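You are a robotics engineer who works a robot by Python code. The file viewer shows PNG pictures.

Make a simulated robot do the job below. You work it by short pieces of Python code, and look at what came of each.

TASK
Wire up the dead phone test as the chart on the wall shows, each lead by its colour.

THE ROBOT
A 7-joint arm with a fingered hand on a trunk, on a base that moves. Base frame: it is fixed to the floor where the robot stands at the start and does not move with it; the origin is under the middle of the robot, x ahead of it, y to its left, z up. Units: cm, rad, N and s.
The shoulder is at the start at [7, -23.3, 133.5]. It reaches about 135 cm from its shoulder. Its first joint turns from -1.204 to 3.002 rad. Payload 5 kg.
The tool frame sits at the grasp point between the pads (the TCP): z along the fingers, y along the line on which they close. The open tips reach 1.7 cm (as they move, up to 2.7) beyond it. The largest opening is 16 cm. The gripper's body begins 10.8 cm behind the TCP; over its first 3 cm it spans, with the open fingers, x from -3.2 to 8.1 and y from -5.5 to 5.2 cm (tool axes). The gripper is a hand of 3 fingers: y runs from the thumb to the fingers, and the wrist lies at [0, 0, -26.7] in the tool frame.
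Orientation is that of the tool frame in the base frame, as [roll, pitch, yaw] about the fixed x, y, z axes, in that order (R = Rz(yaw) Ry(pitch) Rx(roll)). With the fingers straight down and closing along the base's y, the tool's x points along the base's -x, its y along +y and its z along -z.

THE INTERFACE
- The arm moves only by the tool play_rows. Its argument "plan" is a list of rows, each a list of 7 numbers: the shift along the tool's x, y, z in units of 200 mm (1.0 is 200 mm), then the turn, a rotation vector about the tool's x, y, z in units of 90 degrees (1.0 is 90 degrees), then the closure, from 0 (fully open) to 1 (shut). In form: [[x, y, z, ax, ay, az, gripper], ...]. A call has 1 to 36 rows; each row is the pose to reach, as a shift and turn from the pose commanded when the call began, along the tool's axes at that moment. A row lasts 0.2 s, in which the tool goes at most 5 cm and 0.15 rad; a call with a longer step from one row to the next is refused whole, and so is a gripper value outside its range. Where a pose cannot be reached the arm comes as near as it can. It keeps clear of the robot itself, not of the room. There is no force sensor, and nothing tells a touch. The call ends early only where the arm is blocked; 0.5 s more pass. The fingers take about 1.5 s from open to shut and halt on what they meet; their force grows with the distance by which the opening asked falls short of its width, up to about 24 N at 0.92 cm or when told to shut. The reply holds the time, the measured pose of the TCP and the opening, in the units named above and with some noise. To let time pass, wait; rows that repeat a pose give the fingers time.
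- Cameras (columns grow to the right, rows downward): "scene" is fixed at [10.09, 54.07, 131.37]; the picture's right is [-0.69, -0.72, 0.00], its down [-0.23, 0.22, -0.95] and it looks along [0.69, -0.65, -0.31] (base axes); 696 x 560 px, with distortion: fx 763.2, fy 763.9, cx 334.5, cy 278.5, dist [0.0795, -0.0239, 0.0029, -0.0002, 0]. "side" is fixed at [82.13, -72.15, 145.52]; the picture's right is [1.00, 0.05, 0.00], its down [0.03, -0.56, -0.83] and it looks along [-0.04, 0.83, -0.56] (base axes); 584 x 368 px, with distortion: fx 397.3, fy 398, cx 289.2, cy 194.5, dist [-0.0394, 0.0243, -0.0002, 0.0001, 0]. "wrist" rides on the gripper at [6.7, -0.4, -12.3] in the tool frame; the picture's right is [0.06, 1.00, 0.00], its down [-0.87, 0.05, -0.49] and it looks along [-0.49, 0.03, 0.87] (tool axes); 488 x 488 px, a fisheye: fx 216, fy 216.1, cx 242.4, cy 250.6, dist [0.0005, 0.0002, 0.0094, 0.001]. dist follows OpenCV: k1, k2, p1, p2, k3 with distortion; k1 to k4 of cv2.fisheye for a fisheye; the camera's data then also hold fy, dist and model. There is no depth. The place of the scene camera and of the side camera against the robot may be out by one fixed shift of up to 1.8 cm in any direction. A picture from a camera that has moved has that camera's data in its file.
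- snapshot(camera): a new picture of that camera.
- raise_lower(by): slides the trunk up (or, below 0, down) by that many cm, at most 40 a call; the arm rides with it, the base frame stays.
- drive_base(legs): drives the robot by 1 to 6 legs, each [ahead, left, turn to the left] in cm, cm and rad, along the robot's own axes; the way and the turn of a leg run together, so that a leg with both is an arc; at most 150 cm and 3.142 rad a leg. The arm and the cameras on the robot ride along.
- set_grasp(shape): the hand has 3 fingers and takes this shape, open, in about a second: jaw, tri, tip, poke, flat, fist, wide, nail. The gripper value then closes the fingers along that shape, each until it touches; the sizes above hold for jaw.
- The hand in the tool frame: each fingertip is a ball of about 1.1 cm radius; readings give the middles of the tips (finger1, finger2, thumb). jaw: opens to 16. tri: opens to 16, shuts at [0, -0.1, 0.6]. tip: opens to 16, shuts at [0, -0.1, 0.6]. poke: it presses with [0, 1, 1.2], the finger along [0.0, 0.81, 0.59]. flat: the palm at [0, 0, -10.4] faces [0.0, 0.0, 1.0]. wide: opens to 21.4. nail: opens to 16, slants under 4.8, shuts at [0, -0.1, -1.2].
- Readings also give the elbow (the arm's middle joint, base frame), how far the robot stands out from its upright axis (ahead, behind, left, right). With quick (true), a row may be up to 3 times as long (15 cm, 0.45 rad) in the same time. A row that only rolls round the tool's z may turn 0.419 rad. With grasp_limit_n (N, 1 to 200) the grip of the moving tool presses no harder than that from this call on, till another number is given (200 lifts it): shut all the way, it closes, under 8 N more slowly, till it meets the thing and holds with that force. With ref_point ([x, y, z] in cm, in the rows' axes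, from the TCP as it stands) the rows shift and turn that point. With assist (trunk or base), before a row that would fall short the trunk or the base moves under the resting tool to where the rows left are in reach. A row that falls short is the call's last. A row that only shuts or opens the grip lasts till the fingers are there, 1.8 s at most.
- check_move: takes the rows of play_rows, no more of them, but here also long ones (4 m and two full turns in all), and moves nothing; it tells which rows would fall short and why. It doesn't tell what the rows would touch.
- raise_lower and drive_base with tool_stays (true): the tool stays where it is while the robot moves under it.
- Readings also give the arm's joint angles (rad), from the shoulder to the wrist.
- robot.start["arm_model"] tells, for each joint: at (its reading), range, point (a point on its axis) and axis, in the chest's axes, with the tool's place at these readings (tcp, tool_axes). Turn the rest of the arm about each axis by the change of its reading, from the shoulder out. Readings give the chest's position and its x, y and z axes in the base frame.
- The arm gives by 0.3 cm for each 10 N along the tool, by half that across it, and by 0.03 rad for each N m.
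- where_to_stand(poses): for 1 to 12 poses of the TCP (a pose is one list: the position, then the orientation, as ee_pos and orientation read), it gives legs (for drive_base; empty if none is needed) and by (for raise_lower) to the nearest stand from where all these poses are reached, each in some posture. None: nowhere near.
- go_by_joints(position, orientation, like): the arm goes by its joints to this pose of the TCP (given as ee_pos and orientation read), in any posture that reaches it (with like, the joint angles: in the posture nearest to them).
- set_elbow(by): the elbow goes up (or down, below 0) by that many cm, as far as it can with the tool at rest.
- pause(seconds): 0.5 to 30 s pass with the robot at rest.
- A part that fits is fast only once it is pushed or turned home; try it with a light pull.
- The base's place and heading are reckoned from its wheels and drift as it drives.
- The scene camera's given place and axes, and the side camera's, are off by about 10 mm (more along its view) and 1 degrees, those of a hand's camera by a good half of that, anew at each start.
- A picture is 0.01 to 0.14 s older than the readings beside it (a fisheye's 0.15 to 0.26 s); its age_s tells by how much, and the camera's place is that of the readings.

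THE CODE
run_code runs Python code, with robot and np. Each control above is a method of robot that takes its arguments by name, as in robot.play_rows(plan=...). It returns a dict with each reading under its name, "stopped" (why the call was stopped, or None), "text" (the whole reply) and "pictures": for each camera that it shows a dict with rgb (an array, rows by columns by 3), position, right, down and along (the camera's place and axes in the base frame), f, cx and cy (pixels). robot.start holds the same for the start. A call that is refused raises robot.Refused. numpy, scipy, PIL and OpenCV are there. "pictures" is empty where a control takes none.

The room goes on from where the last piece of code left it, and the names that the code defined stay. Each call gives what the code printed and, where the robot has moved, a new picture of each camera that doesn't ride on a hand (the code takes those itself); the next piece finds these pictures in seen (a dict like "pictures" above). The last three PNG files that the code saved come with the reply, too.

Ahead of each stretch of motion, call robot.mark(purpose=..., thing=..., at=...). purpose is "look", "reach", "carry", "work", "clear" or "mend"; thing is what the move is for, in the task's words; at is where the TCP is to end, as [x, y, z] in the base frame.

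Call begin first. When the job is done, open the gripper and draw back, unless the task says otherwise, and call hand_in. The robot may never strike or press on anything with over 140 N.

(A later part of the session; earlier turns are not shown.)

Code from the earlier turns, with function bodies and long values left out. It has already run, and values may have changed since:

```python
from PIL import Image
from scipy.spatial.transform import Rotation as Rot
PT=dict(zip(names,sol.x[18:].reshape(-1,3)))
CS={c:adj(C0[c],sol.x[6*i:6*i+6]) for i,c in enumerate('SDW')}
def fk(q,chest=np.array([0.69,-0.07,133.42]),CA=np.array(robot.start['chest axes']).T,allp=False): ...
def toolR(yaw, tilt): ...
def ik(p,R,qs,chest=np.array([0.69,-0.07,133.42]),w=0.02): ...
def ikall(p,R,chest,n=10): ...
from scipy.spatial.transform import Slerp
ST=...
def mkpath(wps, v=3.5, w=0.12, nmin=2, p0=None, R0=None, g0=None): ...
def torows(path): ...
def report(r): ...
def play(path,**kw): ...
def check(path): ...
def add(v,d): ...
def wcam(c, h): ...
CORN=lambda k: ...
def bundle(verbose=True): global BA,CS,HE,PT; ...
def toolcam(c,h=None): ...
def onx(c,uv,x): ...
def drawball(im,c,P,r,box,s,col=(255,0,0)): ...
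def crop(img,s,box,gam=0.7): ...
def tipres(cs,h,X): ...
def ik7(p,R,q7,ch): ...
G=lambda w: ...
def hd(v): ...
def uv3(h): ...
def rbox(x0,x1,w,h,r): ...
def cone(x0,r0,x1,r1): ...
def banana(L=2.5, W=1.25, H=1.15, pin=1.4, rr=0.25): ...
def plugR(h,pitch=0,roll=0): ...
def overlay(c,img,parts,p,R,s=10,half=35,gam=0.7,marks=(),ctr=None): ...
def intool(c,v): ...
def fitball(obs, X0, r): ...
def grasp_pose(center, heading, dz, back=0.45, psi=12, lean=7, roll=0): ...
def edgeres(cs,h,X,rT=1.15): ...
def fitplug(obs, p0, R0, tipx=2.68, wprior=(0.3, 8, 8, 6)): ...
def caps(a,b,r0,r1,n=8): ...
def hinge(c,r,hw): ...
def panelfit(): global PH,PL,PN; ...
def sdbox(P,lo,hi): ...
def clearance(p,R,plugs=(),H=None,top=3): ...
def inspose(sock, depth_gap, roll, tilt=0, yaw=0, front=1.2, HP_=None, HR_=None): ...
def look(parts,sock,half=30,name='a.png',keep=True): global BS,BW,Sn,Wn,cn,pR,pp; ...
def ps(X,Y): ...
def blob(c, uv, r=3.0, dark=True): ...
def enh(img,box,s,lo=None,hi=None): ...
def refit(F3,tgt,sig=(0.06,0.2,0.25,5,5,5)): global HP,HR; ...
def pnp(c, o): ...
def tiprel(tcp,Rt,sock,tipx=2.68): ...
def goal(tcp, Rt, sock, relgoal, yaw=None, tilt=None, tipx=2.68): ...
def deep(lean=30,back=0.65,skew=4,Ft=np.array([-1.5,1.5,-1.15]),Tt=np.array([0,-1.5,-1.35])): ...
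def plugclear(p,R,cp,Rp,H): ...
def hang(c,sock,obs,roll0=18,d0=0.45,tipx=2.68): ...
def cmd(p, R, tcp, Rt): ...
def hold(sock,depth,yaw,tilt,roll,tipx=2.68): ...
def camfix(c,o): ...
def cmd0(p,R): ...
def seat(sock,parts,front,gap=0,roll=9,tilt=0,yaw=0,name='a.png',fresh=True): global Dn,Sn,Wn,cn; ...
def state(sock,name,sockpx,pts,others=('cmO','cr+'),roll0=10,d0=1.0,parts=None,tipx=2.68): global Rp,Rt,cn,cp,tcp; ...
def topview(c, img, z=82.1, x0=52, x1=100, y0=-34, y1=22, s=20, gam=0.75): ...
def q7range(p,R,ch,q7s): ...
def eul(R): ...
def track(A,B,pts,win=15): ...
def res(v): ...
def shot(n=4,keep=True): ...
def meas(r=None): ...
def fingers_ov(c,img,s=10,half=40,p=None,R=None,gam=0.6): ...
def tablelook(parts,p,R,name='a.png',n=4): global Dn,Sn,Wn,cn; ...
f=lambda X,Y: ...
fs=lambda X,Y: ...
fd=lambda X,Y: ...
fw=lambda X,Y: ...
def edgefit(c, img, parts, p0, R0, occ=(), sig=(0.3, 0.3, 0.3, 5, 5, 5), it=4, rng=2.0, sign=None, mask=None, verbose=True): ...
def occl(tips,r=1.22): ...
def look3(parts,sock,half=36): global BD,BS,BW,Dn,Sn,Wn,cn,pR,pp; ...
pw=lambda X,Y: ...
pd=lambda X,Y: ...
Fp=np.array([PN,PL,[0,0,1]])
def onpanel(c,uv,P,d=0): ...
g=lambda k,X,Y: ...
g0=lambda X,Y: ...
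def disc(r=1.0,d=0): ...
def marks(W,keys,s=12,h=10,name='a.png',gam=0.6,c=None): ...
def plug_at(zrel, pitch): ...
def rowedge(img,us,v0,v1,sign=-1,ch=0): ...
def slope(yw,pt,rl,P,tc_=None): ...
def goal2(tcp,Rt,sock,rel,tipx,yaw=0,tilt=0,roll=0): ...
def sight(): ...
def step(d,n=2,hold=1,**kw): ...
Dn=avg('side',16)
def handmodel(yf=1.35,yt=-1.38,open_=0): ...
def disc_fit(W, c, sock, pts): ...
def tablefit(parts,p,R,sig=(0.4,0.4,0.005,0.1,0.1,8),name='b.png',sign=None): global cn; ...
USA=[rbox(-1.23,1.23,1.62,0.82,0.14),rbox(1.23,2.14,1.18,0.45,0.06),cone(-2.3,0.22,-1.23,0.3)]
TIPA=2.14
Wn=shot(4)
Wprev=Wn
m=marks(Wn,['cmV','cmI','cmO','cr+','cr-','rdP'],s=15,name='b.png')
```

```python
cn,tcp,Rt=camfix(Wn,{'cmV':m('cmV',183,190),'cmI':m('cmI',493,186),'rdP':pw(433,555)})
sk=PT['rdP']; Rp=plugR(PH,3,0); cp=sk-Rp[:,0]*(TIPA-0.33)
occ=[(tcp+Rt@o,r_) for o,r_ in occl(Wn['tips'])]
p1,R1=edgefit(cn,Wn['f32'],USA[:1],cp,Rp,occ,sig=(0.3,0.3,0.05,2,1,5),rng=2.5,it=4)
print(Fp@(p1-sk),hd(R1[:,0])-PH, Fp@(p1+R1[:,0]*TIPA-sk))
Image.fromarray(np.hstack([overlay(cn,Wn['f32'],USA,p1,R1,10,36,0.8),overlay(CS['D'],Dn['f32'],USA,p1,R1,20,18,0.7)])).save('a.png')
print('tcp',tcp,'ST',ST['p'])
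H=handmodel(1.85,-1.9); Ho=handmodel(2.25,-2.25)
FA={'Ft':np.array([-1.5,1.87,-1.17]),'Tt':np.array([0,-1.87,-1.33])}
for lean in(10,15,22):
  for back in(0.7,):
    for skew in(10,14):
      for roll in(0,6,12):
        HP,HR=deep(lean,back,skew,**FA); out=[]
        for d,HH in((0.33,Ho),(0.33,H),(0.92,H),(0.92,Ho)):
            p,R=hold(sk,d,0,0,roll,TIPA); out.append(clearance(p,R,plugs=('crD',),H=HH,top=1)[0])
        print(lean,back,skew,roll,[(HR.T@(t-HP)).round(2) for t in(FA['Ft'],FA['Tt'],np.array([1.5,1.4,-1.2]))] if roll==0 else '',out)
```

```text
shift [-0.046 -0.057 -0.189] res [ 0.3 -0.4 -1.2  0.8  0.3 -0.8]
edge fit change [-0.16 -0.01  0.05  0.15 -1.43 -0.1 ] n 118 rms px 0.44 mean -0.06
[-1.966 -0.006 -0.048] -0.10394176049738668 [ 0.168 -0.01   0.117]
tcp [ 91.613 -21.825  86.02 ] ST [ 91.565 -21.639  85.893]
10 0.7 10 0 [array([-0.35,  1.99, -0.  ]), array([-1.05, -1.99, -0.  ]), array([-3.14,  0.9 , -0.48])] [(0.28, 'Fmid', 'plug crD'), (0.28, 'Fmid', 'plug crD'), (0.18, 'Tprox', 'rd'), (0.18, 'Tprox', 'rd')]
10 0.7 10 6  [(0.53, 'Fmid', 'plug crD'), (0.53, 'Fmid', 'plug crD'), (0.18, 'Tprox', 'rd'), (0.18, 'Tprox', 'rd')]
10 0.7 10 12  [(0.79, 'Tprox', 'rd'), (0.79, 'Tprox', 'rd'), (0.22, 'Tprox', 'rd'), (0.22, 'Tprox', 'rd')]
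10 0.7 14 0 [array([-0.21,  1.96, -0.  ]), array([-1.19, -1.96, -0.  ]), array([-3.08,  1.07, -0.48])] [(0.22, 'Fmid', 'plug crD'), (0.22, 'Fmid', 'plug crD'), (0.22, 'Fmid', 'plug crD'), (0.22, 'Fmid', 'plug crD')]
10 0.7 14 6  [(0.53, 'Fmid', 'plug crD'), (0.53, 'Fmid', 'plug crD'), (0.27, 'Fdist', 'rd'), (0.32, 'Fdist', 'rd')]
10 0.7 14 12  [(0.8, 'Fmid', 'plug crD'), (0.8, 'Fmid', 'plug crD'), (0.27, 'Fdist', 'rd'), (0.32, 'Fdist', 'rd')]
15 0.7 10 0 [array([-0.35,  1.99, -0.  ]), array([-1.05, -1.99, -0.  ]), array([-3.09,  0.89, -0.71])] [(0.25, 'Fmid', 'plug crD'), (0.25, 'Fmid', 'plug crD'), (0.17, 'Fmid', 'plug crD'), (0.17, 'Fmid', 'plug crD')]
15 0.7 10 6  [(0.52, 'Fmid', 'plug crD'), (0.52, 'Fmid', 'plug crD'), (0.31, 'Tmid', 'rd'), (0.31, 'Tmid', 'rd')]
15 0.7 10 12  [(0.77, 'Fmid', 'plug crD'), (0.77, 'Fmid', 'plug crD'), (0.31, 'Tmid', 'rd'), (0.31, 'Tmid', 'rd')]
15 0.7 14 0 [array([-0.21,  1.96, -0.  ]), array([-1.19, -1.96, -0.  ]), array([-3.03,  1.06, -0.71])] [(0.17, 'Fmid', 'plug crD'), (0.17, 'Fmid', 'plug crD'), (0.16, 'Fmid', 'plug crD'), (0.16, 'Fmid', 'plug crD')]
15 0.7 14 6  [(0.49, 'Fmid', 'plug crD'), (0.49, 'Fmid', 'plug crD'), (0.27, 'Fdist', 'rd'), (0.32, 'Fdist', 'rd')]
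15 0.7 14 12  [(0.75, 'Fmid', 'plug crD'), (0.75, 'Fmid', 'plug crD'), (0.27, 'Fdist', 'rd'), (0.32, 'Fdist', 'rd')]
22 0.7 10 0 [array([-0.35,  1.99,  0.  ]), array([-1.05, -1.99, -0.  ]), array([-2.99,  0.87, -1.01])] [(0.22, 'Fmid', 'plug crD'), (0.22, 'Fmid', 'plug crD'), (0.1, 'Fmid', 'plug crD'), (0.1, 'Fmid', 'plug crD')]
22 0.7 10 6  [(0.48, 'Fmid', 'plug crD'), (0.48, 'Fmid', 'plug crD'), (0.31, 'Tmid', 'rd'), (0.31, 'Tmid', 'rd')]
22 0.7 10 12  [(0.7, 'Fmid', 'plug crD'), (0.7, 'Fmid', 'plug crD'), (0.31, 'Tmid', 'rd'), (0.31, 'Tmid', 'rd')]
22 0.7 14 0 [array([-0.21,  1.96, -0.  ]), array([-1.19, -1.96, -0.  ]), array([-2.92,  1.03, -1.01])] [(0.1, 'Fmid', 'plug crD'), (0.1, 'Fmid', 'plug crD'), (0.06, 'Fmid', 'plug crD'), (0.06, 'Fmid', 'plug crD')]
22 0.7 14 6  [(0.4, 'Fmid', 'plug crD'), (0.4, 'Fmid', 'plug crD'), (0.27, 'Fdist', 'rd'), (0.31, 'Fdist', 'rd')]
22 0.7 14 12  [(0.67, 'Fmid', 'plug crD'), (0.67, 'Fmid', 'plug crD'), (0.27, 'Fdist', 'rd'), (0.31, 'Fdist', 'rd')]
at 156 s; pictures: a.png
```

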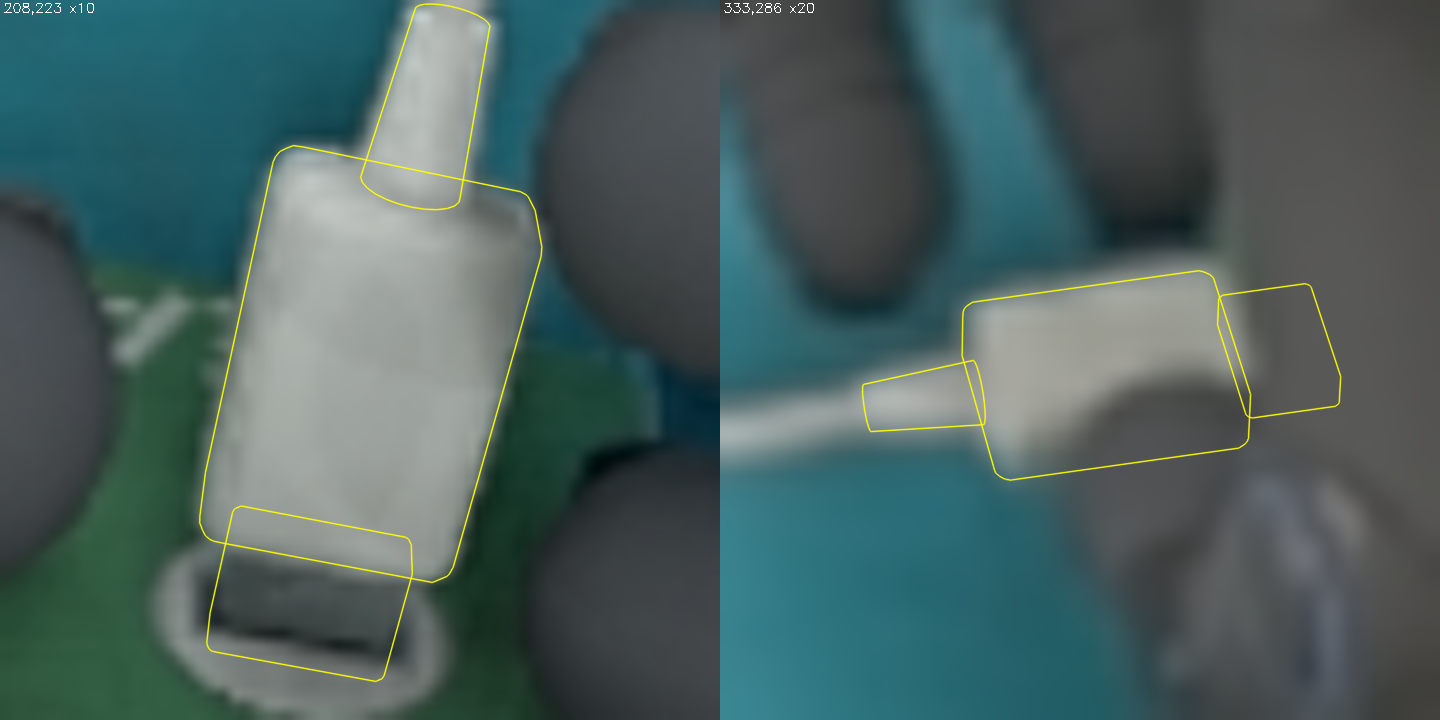

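```python
def pclear(p,R,cp,Rp,H,half=(1.09,.67,.27),rr=0.14):
    out=[]
    for nm,(Q,r) in H.items():
        P=(Q@R.T+p-cp)@Rp
        out.append((round(float((sdbox(P,-np.array(half),np.array(half))-rr-r).min()),2),nm,'body'))
        out.append((round(float((sdbox(P,np.array([-4.2,-.01,-.01]),np.array([-1,.01,.01]))-0.25-r).min()),2),nm,'cord'))
    return sorted(out)[:2]
HP,HR=deep(18,0.76,10,**FA)
pg,Rg=hold(sk,0.2,0,1.5,4,TIPA); pc_,Rc_=cmd(pg,Rg,tcp,Rt)
print(pg,pc_,Rot.from_matrix(Rt.T@Rg).as_rotvec(degrees=True))
for s in np.linspace(0,1,6):
    p=tcp+(pg-tcp)*s; R=Slerp([0,1],Rot.from_matrix([Rt,Rg]))(s).as_matrix(); Ho=handmodel(2.4,-2.4)
    print(round(s,1),pclear(p,R,p1,R1,Ho),clearance(p,R,plugs=('crD',),H=Ho,top=2))
print([(R1.T@(pg+Rg@t-p1)).round(2) for t in(FA['Ft'],FA['Tt'],np.array([1.5,1.4,-1.2]))])
```

```text
[ 90.938 -21.708  84.8  ] [ 90.89  -21.522  84.673] [ -0.474 -20.336  -2.429]
0.0 [(0.52, 'Fdist', 'body'), (0.54, 'Bdist', 'body')] [(0.04, 'Fdist', 'rd'), (0.11, 'Fmid', 'rd')]
0.2 [(0.52, 'Fdist', 'body'), (0.59, 'Bdist', 'body')] [(0.28, 'Fdist', 'rd'), (0.39, 'Fmid', 'rd')]
0.4 [(0.53, 'Fdist', 'body'), (0.57, 'Bdist', 'cord')] [(0.52, 'Fdist', 'rd'), (0.54, 'Tprox', 'rd')]
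0.6 [(0.54, 'Bdist', 'cord'), (0.54, 'Fdist', 'body')] [(0.52, 'Fmid', 'plug crD'), (0.58, 'Fdist', 'plug crD')]
0.8 [(0.56, 'Tdist', 'body'), (0.57, 'Bdist', 'cord')] [(0.44, 'Fmid', 'plug crD'), (0.52, 'Fdist', 'plug crD')]
1.0 [(0.54, 'Tdist', 'body'), (0.6, 'Fdist', 'body')] [(0.36, 'Fmid', 'plug crD'), (0.53, 'Fdist', 'plug crD')]
[array([-0.38,  1.99,  0.15]), array([-1.09, -1.98, -0.08]), array([-3.13,  0.94, -0.62])]
at 156 s; pictures: none, as the robot has not moved
```

```python
robot.mark(purpose='reach',thing='white lead: deeper grip on the large plug to press it home',at=[float(x) for x in pg])
path=mkpath([(pc_,Rc_,G(2.45))],v=1.0,w=0.085); play(path+[path[-1]])
look3(USA,PT['rdP'])
m=marks(Wn,['cmV','cmI','cmO','cr+','cr-','rdP'],s=15,name='b.png')
print(Wn['tips'])
```

```text
stopped None | t 157.4 | pos [ 90.71 -21.68  84.93] err [-0.18  -0.158  0.257] roterr deg [ 0.183  0.114 -0.128] | open 2.35
  tips [[1.54, 2.15, -1.21], [-1.47, 2.17, -1.18], [0.0, -2.41, -1.31]] q [1.609, 0.867, -2.03, 1.18, -0.827, 0.155, 0.045] elbow [39.12, -30.61, 135.01]
tcp [ 90.903 -21.785  84.947] boxes [197 251 269 323] [338 285 374 321]
[[ 1.54  2.15 -1.21]
 [-1.47  2.17 -1.18]
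 [ 0.   -2.41 -1.31]]
at 157 s; pictures: scene, side, a.png, o.png, b.png
```

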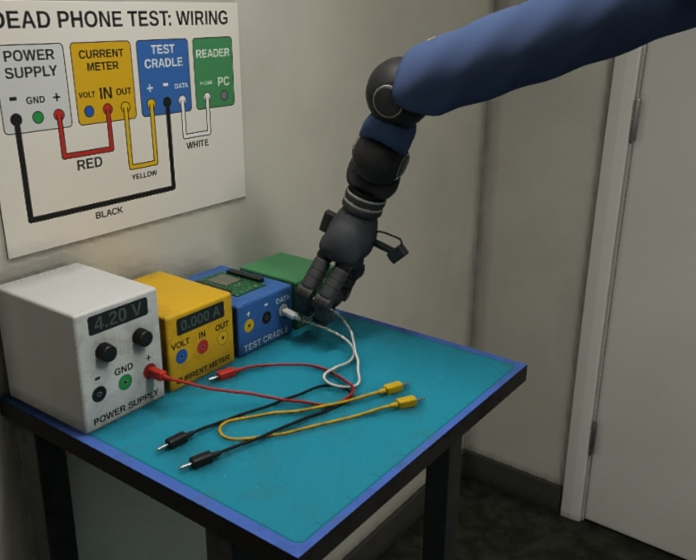

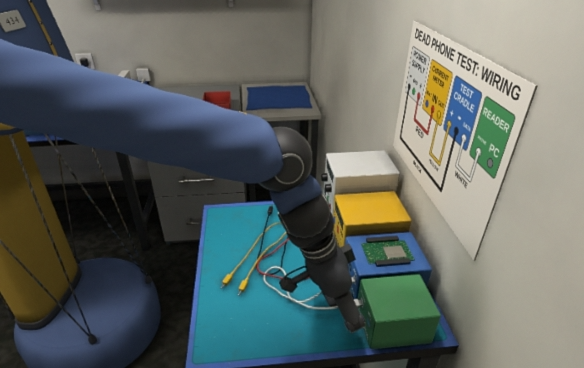

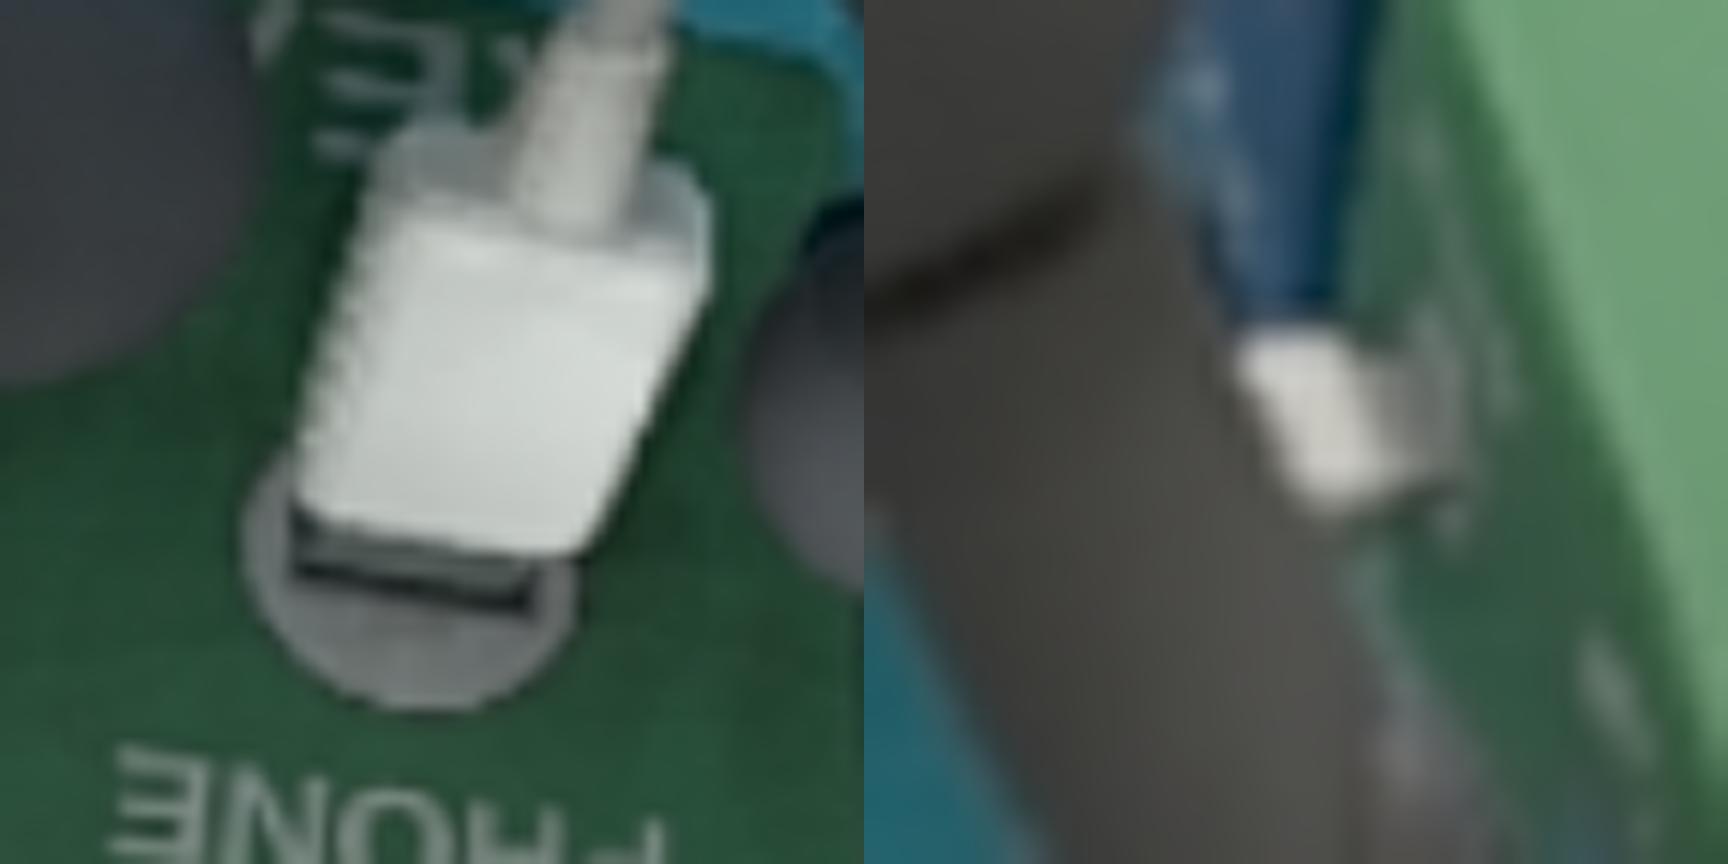

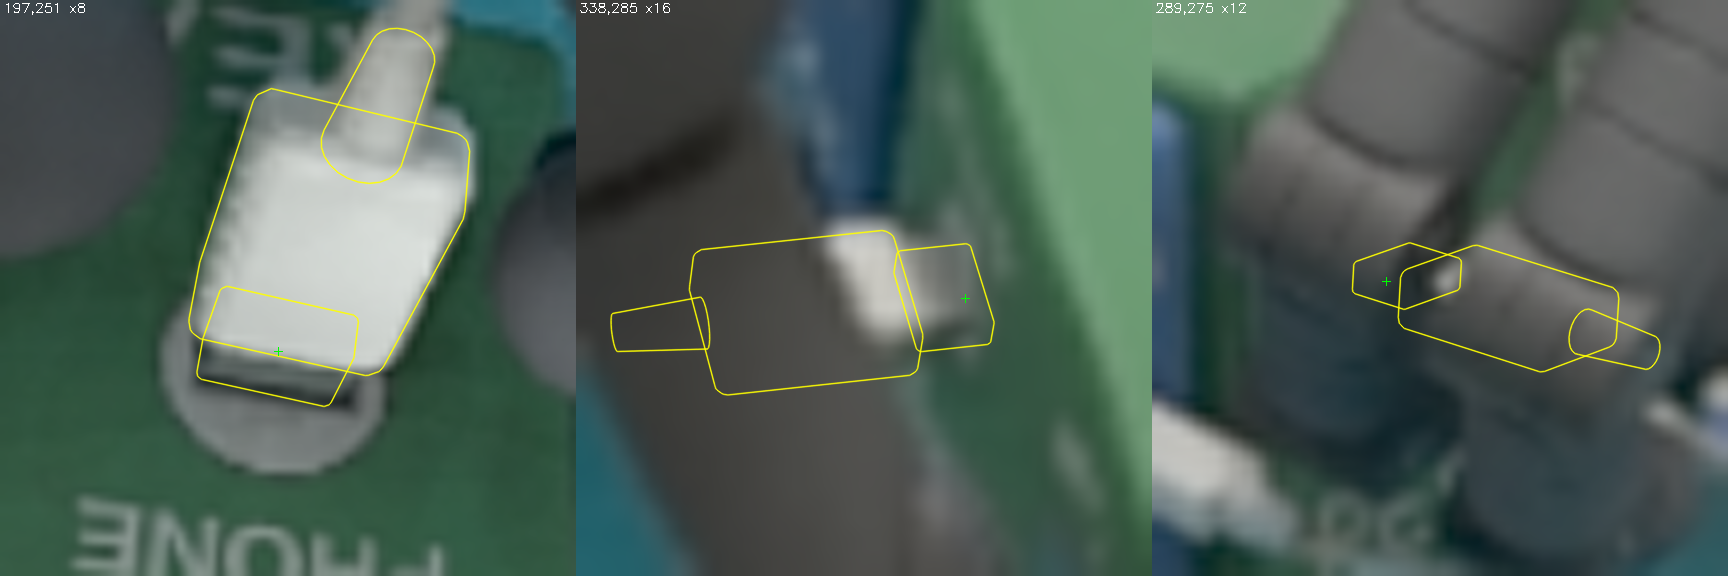

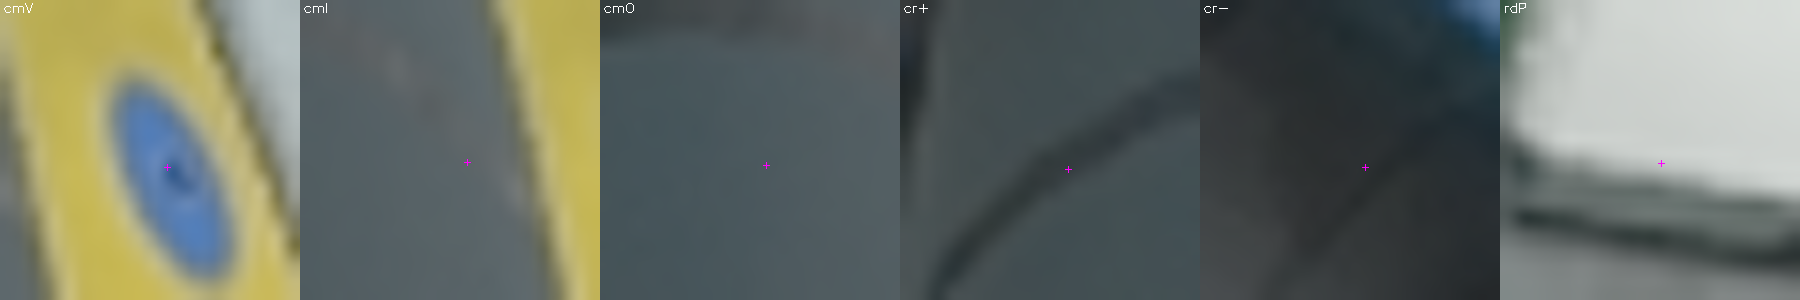

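```python
cn,tcp,Rt=camfix(Wn,{'cmV':m('cmV',173,180),'rdP':pw(410,560)})
occ=[(tcp+Rt@o,r_) for o,r_ in occl(Wn['tips'])]
p2,R2=edgefit(cn,Wn['f32'],USA[:1],p1,R1,occ,sig=(0.3,0.3,0.05,2,1,3),rng=2.5,it=4)
print(Fp@(p2-sk),hd(R2[:,0])-PH, Fp@(p2+R2[:,0]*TIPA-sk))
Image.fromarray(np.hstack([overlay(cn,Wn['f32'],USA,p2,R2,10,36,0.8),overlay(CS['D'],Dn['f32'],USA,p2,R2,20,18,0.7)])).save('a.png')
print('tcp',tcp,'goal',pg,'tips',[(R2.T@(tcp+Rt@t-p2)).round(2) for t in Wn['tips']],[(R2.T@(tcp+Rt@t-p2)).round(2) for t in(FA['Ft'],FA['Tt'])])
```

```text
shift [-0.05   0.011 -0.173] res [-0.4  0.7  0.3 -0.9]
edge fit change [-0.04  0.   -0.13  0.37 -1.35  0.62] n 119 rms px 0.29 mean 0.07
[-1.991 -0.001 -0.177] 0.5153855369891946 [0.138 0.018 0.039]
tcp [ 90.852 -21.774  84.774] goal [ 90.938 -21.708  84.8  ] tips [array([-3.37,  1.64, -0.43]), array([-0.5 ,  2.22,  0.26]), array([-1.05, -2.55,  0.05])] [array([-0.41,  1.93,  0.26]), array([-1.16, -2.02,  0.06])]
at 157 s; pictures: a.png
```

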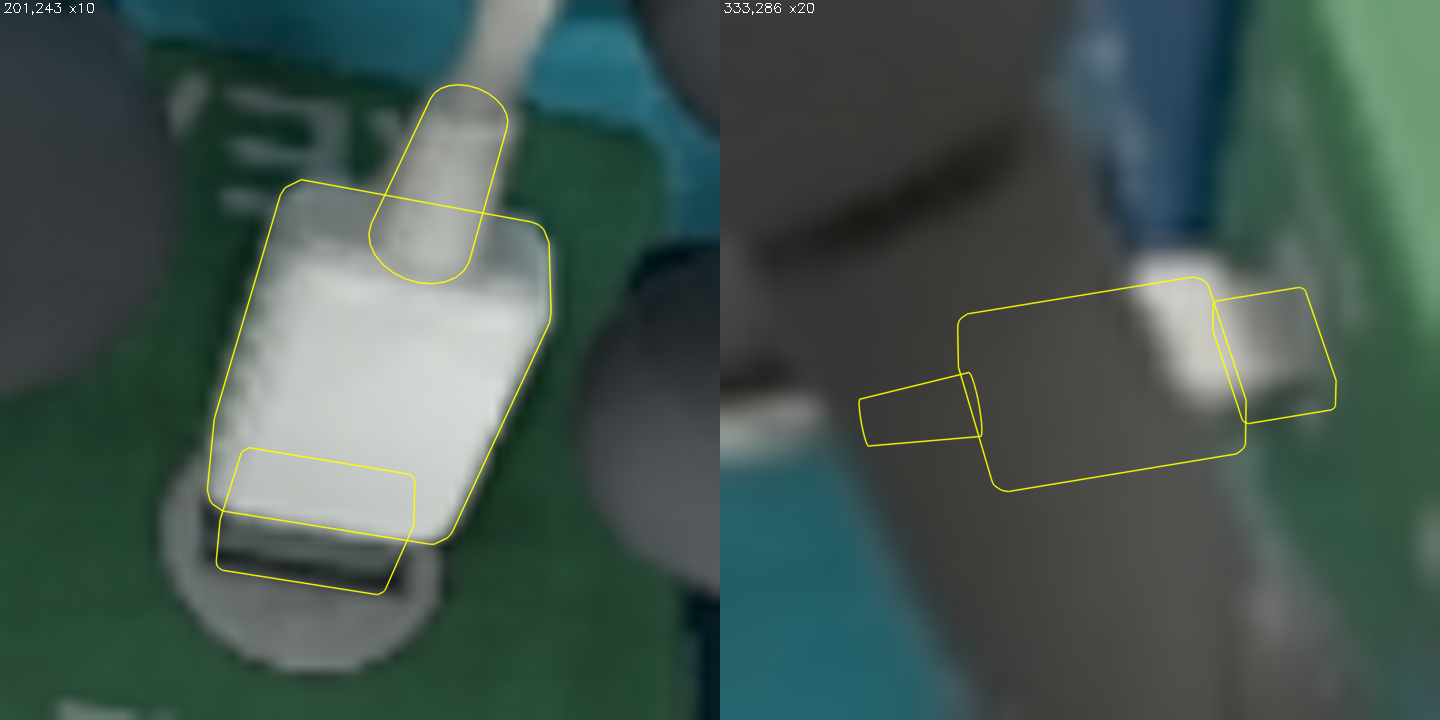

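```python
robot.mark(purpose='work',thing='white lead: press the large plug home in the reader PHONE socket',at=[91.7,-21.6,85.0])
Wprev=Wn
p0=ST['p']+Fp.T@np.array([0.03,0.06,-0.04])
play([(p0,ST['R'],G(w)) for w in(2.0,1.75,1.5,1.2,0.9,0.65,0.65)],grasp_limit_n=22)
look3(USA,PT['rdP'])
m=marks(Wn,['cmV','rdP'],s=15,name='b.png')
print(Wn['tips'])
```

```text
stopped None | t 160.1 | pos [ 90.95 -21.56  84.76] err [ 0.04  -0.102  0.127] roterr deg [ 0.001 -0.321 -0.016] | open 0.97
  tips [[1.52, 1.38, -1.26], [-1.49, 1.7, -1.18], [-0.06, -1.53, -1.43]] q [1.607, 0.869, -2.03, 1.183, -0.82, 0.148, 0.044] elbow [38.91, -30.43, 134.49]
tcp [ 90.897 -21.74   84.858] boxes [197 252 269 324] [338 285 374 321]
[[ 1.52  1.38 -1.26]
 [-1.49  1.7  -1.18]
 [-0.06 -1.53 -1.43]]
at 160 s; pictures: scene, side, a.png, o.png, b.png
```

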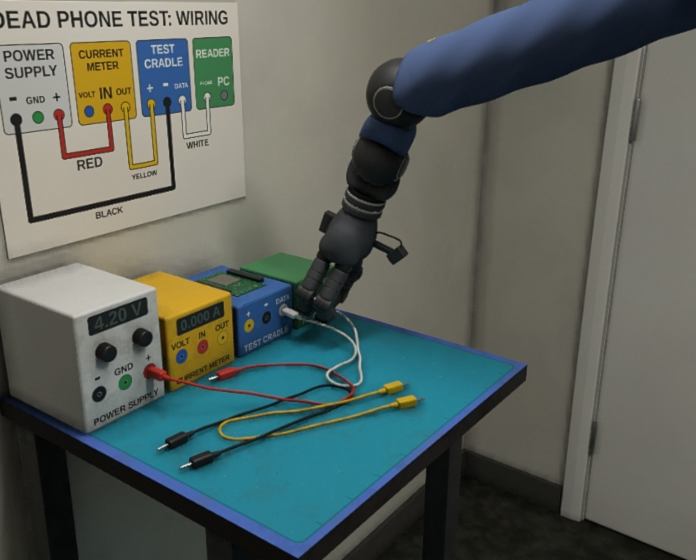

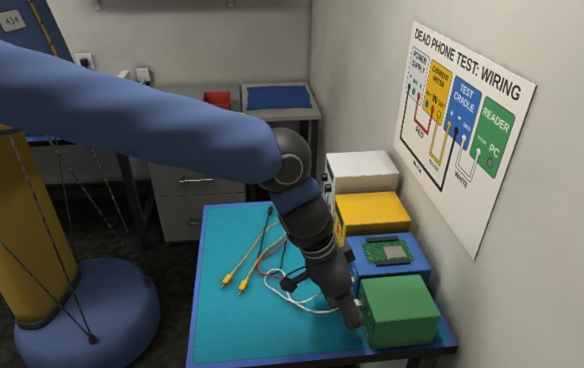

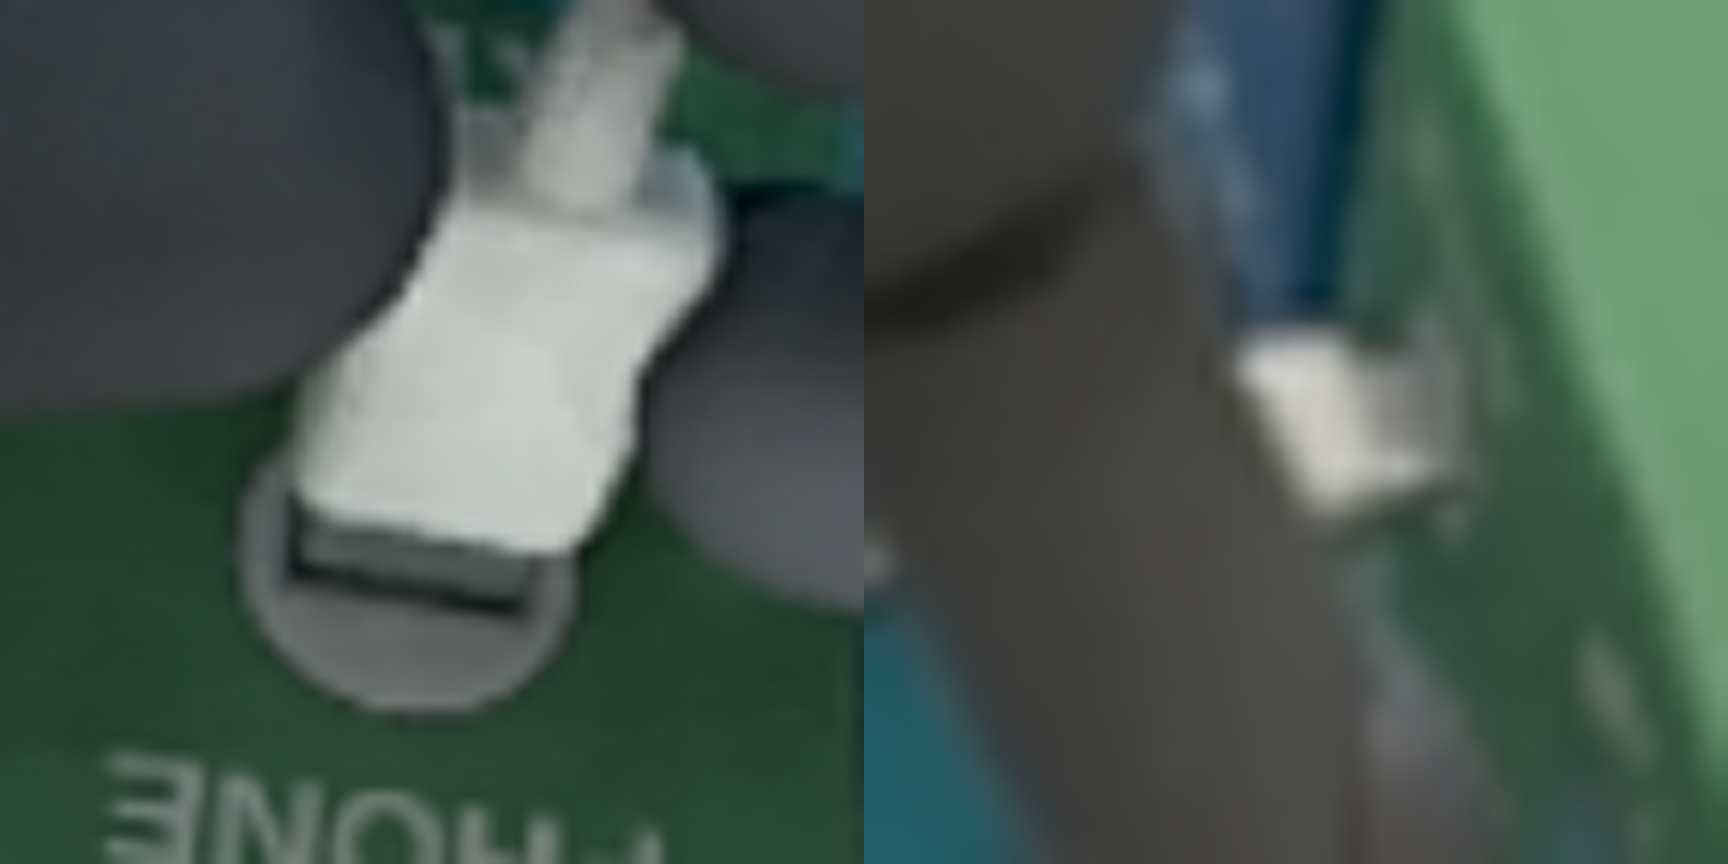

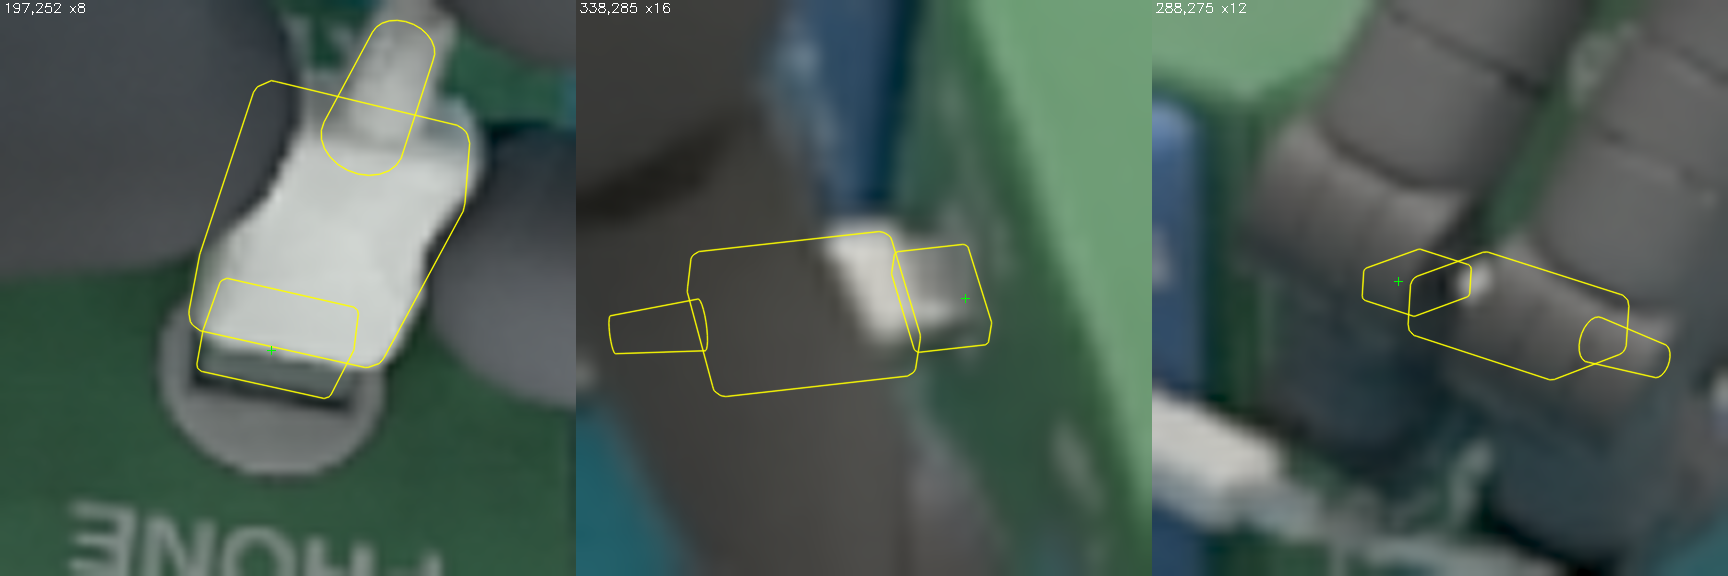

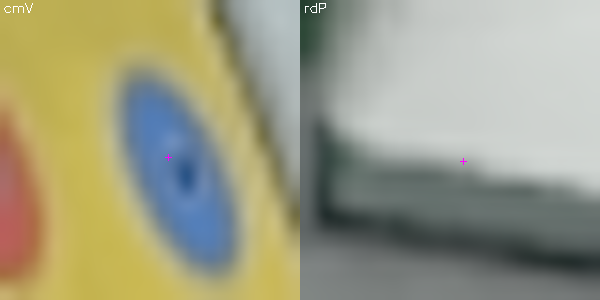

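```python
cn,tcp,Rt=camfix(Wn,{'cmV':m('cmV',177,170),'rdP':pw(407,562)})
occ=[(tcp+Rt@o,r_) for o,r_ in occl(Wn['tips'],1.3)]
p3,R3=edgefit(cn,Wn['f32'],USA[:1],p2,R2,occ,sig=(0.1,0.1,0.1,3,3,3),rng=2.5,it=4)
print(Fp@(p3-sk),hd(R3[:,0])-PH,np.degrees(np.arcsin(R3[2,0])), Fp@(p3+R3[:,0]*TIPA-sk))
Image.fromarray(np.hstack([overlay(cn,Wn['f32'],USA,p3,R3,10,36,0.8),crop(Wprev['f32'],10,[197,232,269,304],0.8),crop(Wn['f32'],10,[197,232,269,304],0.8)])).save('a.png')
print('tcp',tcp,'goal',pg,'tips',[(R3.T@(tcp+Rt@t-p3)).round(2) for t in Wn['tips']])
```

```text
shift [-0.043 -0.029 -0.187] res [-0.4  0.8  0.2 -1. ]
edge fit change [-0.02  0.01 -0.12  0.73 -5.26 -0.08] n 59 rms px 0.59 mean 0.02
[-1.996  0.006 -0.296] 0.3539865537749254 11.041531809158103 [0.104 0.019 0.113]
tcp [ 90.854 -21.77   84.67 ] goal [ 90.938 -21.708  84.8  ] tips [array([-3.23,  0.88, -0.09]), array([-0.36,  1.77,  0.29]), array([-1.16, -1.68,  0.32])]
at 160 s; pictures: none, as the robot has not moved
```

```python
Image.fromarray(np.hstack([overlay(cn,Wn['f32'],USA,p3,R3,10,36,0.8),crop(Wprev['f32'],10,[197,232,269,304],0.8),crop(Wn['f32'],10,[197,232,269,304],0.8)])).save('c.png')
```

```text
at 160 s; pictures: none, as the robot has not moved
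```

```python
Image.fromarray(np.hstack([overlay(cn,Wn['f32'],USA,p3,R3,8,36,0.8),crop(Wprev['f32'],8,[197,232,269,304],0.8),crop(Wn['f32'],8,[197,232,269,304],0.8)])).save('c.png')
```

```text
at 160 s; pictures: c.png
```

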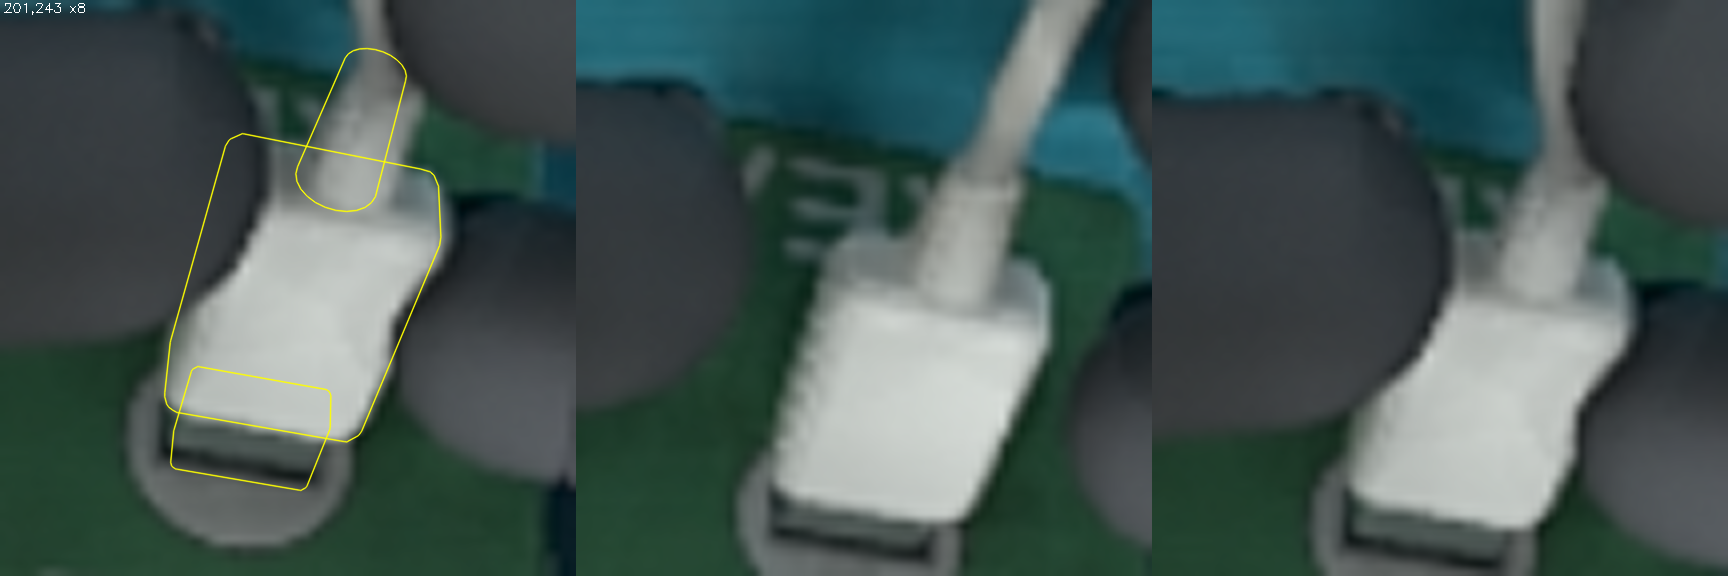

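```python
R3=plugR(PH-1.0,8,0); tip3=sk+Fp.T@np.array([0.14,0,0.03]); p3=tip3-R3[:,0]*TIPA
HP=Rt.T@(p3-tcp); HR=Rt.T@R3
pa,Ra=hold(sk,0.28,0,1,0,TIPA); pb,Rb=hold(sk,0.92,0,1,0,TIPA)
print(clearance(pb,Rb,plugs=('crD',),H=handmodel(1.7,-1.55)))
pca,Rca=cmd(pa,Ra,tcp,Rt); pcb,Rcb=cmd(pb,Rb,tcp,Rt)
pca=pca+[0,0,0.08]; pcb=pcb+[0,0,0.08]+PN*0.2
path=mkpath([(pca,Rca,G(0.55)),(pcb,Rcb,G(0.5))],v=0.3,w=0.05); print(len(path)); play(path+[path[-1]])
look3(USA,PT['rdP'])
print(Wn['tips'])
```

```text
[(0.34, 'Tprox', 'rd'), (0.35, 'Tmid', 'rd'), (0.49, 'Fdist', 'rd')]
7
stopped None | t 161.8 | pos [ 91.3  -21.58  85.36] err [-0.413 -0.188  0.259] roterr deg [ 0.109 -0.108 -0.05 ] | open 0.94
  tips [[1.52, 1.38, -1.26], [-1.49, 1.74, -1.11], [-0.06, -1.53, -1.43]] q [1.618, 0.771, -2.061, 1.035, -0.948, 0.269, -0.003] elbow [42.94, -26.64, 134.95]
tcp [ 91.284 -21.739  85.154] boxes [199 250 271 322] [340 285 376 321]
[[ 1.52  1.38 -1.26]
 [-1.49  1.74 -1.11]
 [-0.06 -1.53 -1.43]]
at 162 s; pictures: scene, side, a.png, o.png
```

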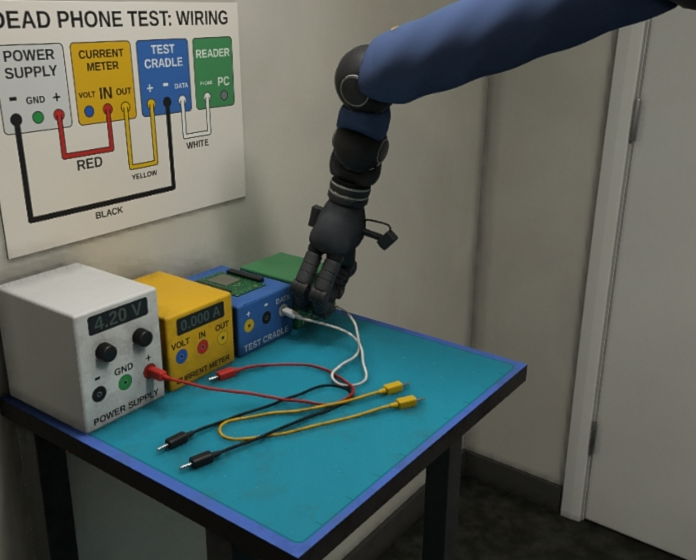

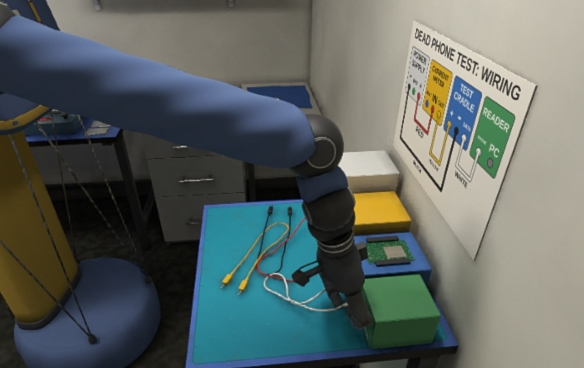

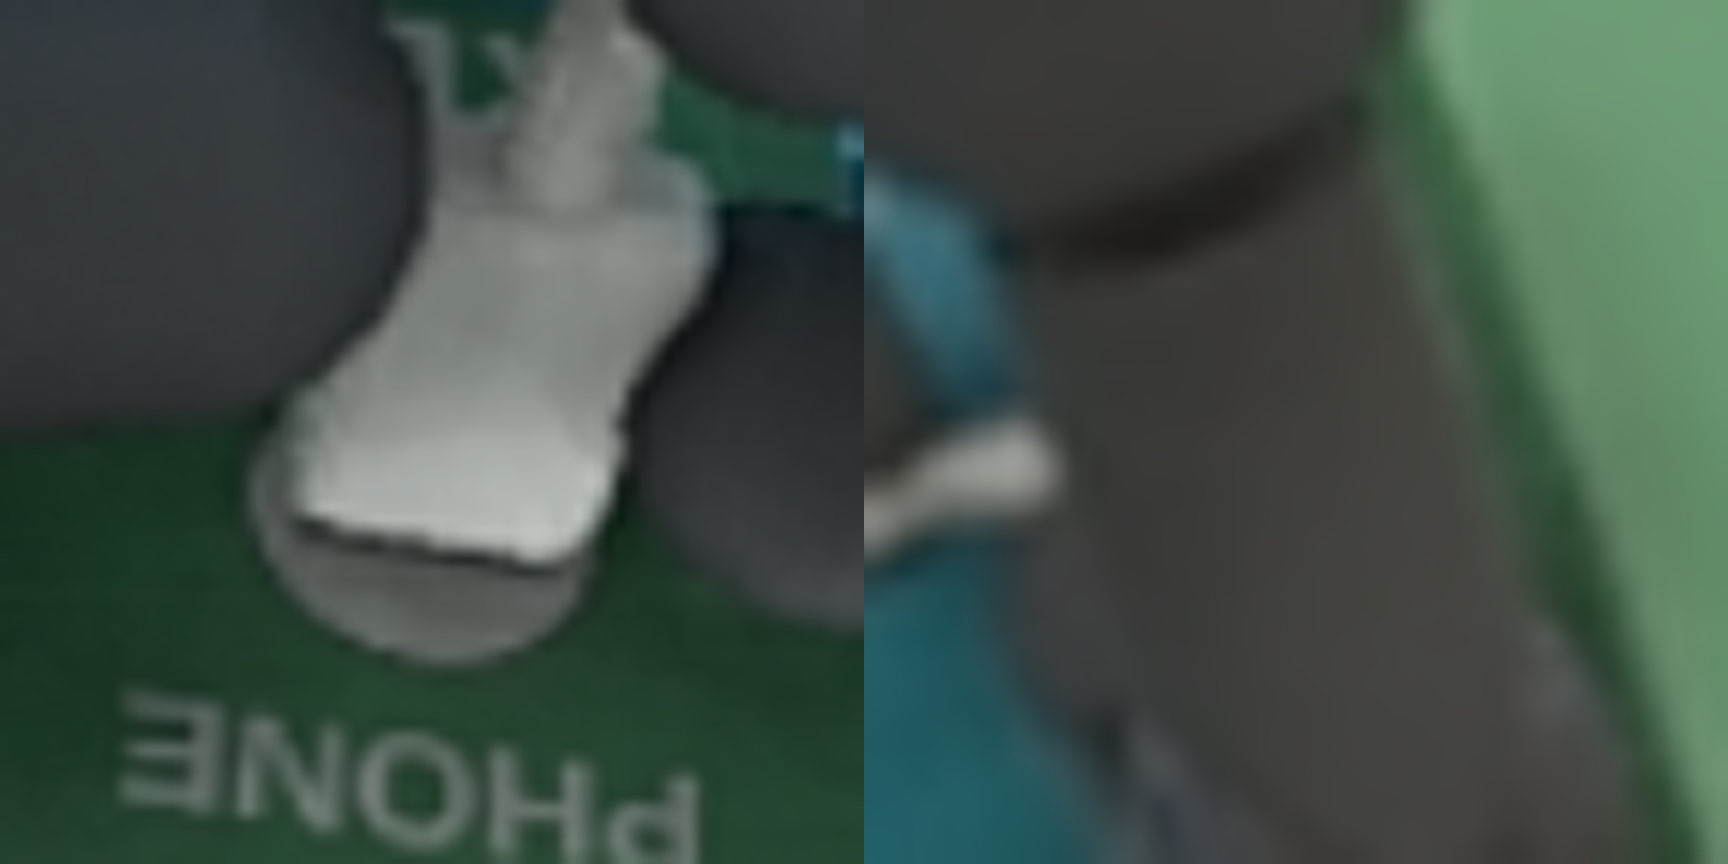

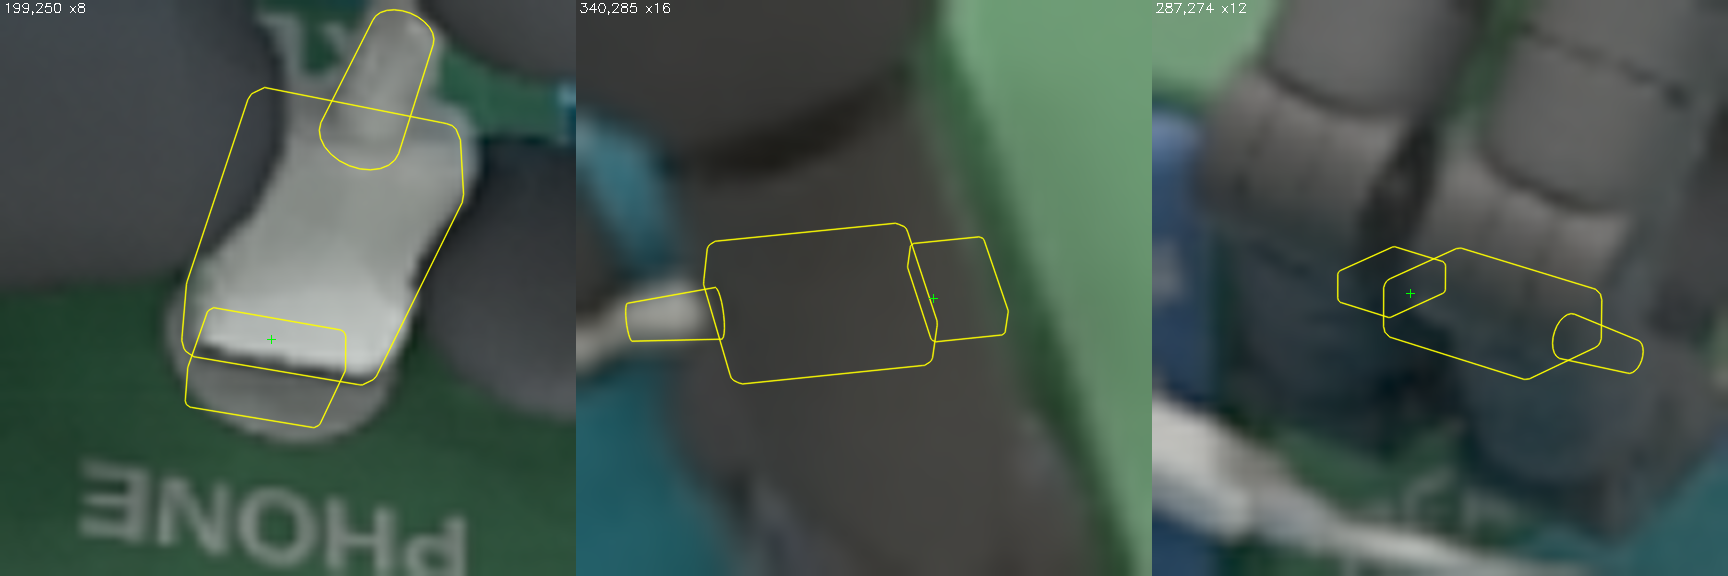

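```python
Wprev=Wn
step([0.6,0.03,0.0],n=3,hold=2,g=G(0.4))
look3(USA,PT['rdP'])
m=marks(Wn,['cmV','cmI','rdP'],s=15,name='b.png')
print(Wn['tips'])
```

```text
stopped None | t 162.9 | pos [ 91.51 -21.63  85.36] err [-0.792 -0.359  0.259] roterr deg [ 0.233 -0.429  0.007] | open 0.98
  tips [[1.52, 1.38, -1.26], [-1.49, 1.74, -1.11], [-0.01, -1.42, -1.49]] q [1.614, 0.763, -2.061, 1.019, -0.948, 0.274, -0.009] elbow [42.98, -26.25, 135.23]
tcp [ 91.616 -21.813  85.288] boxes [200 248 272 320] [341 285 377 321]
[[ 1.52  1.38 -1.26]
 [-1.49  1.74 -1.11]
 [-0.01 -1.42 -1.49]]
at 163 s; pictures: scene, side, a.png, o.png, b.png
```

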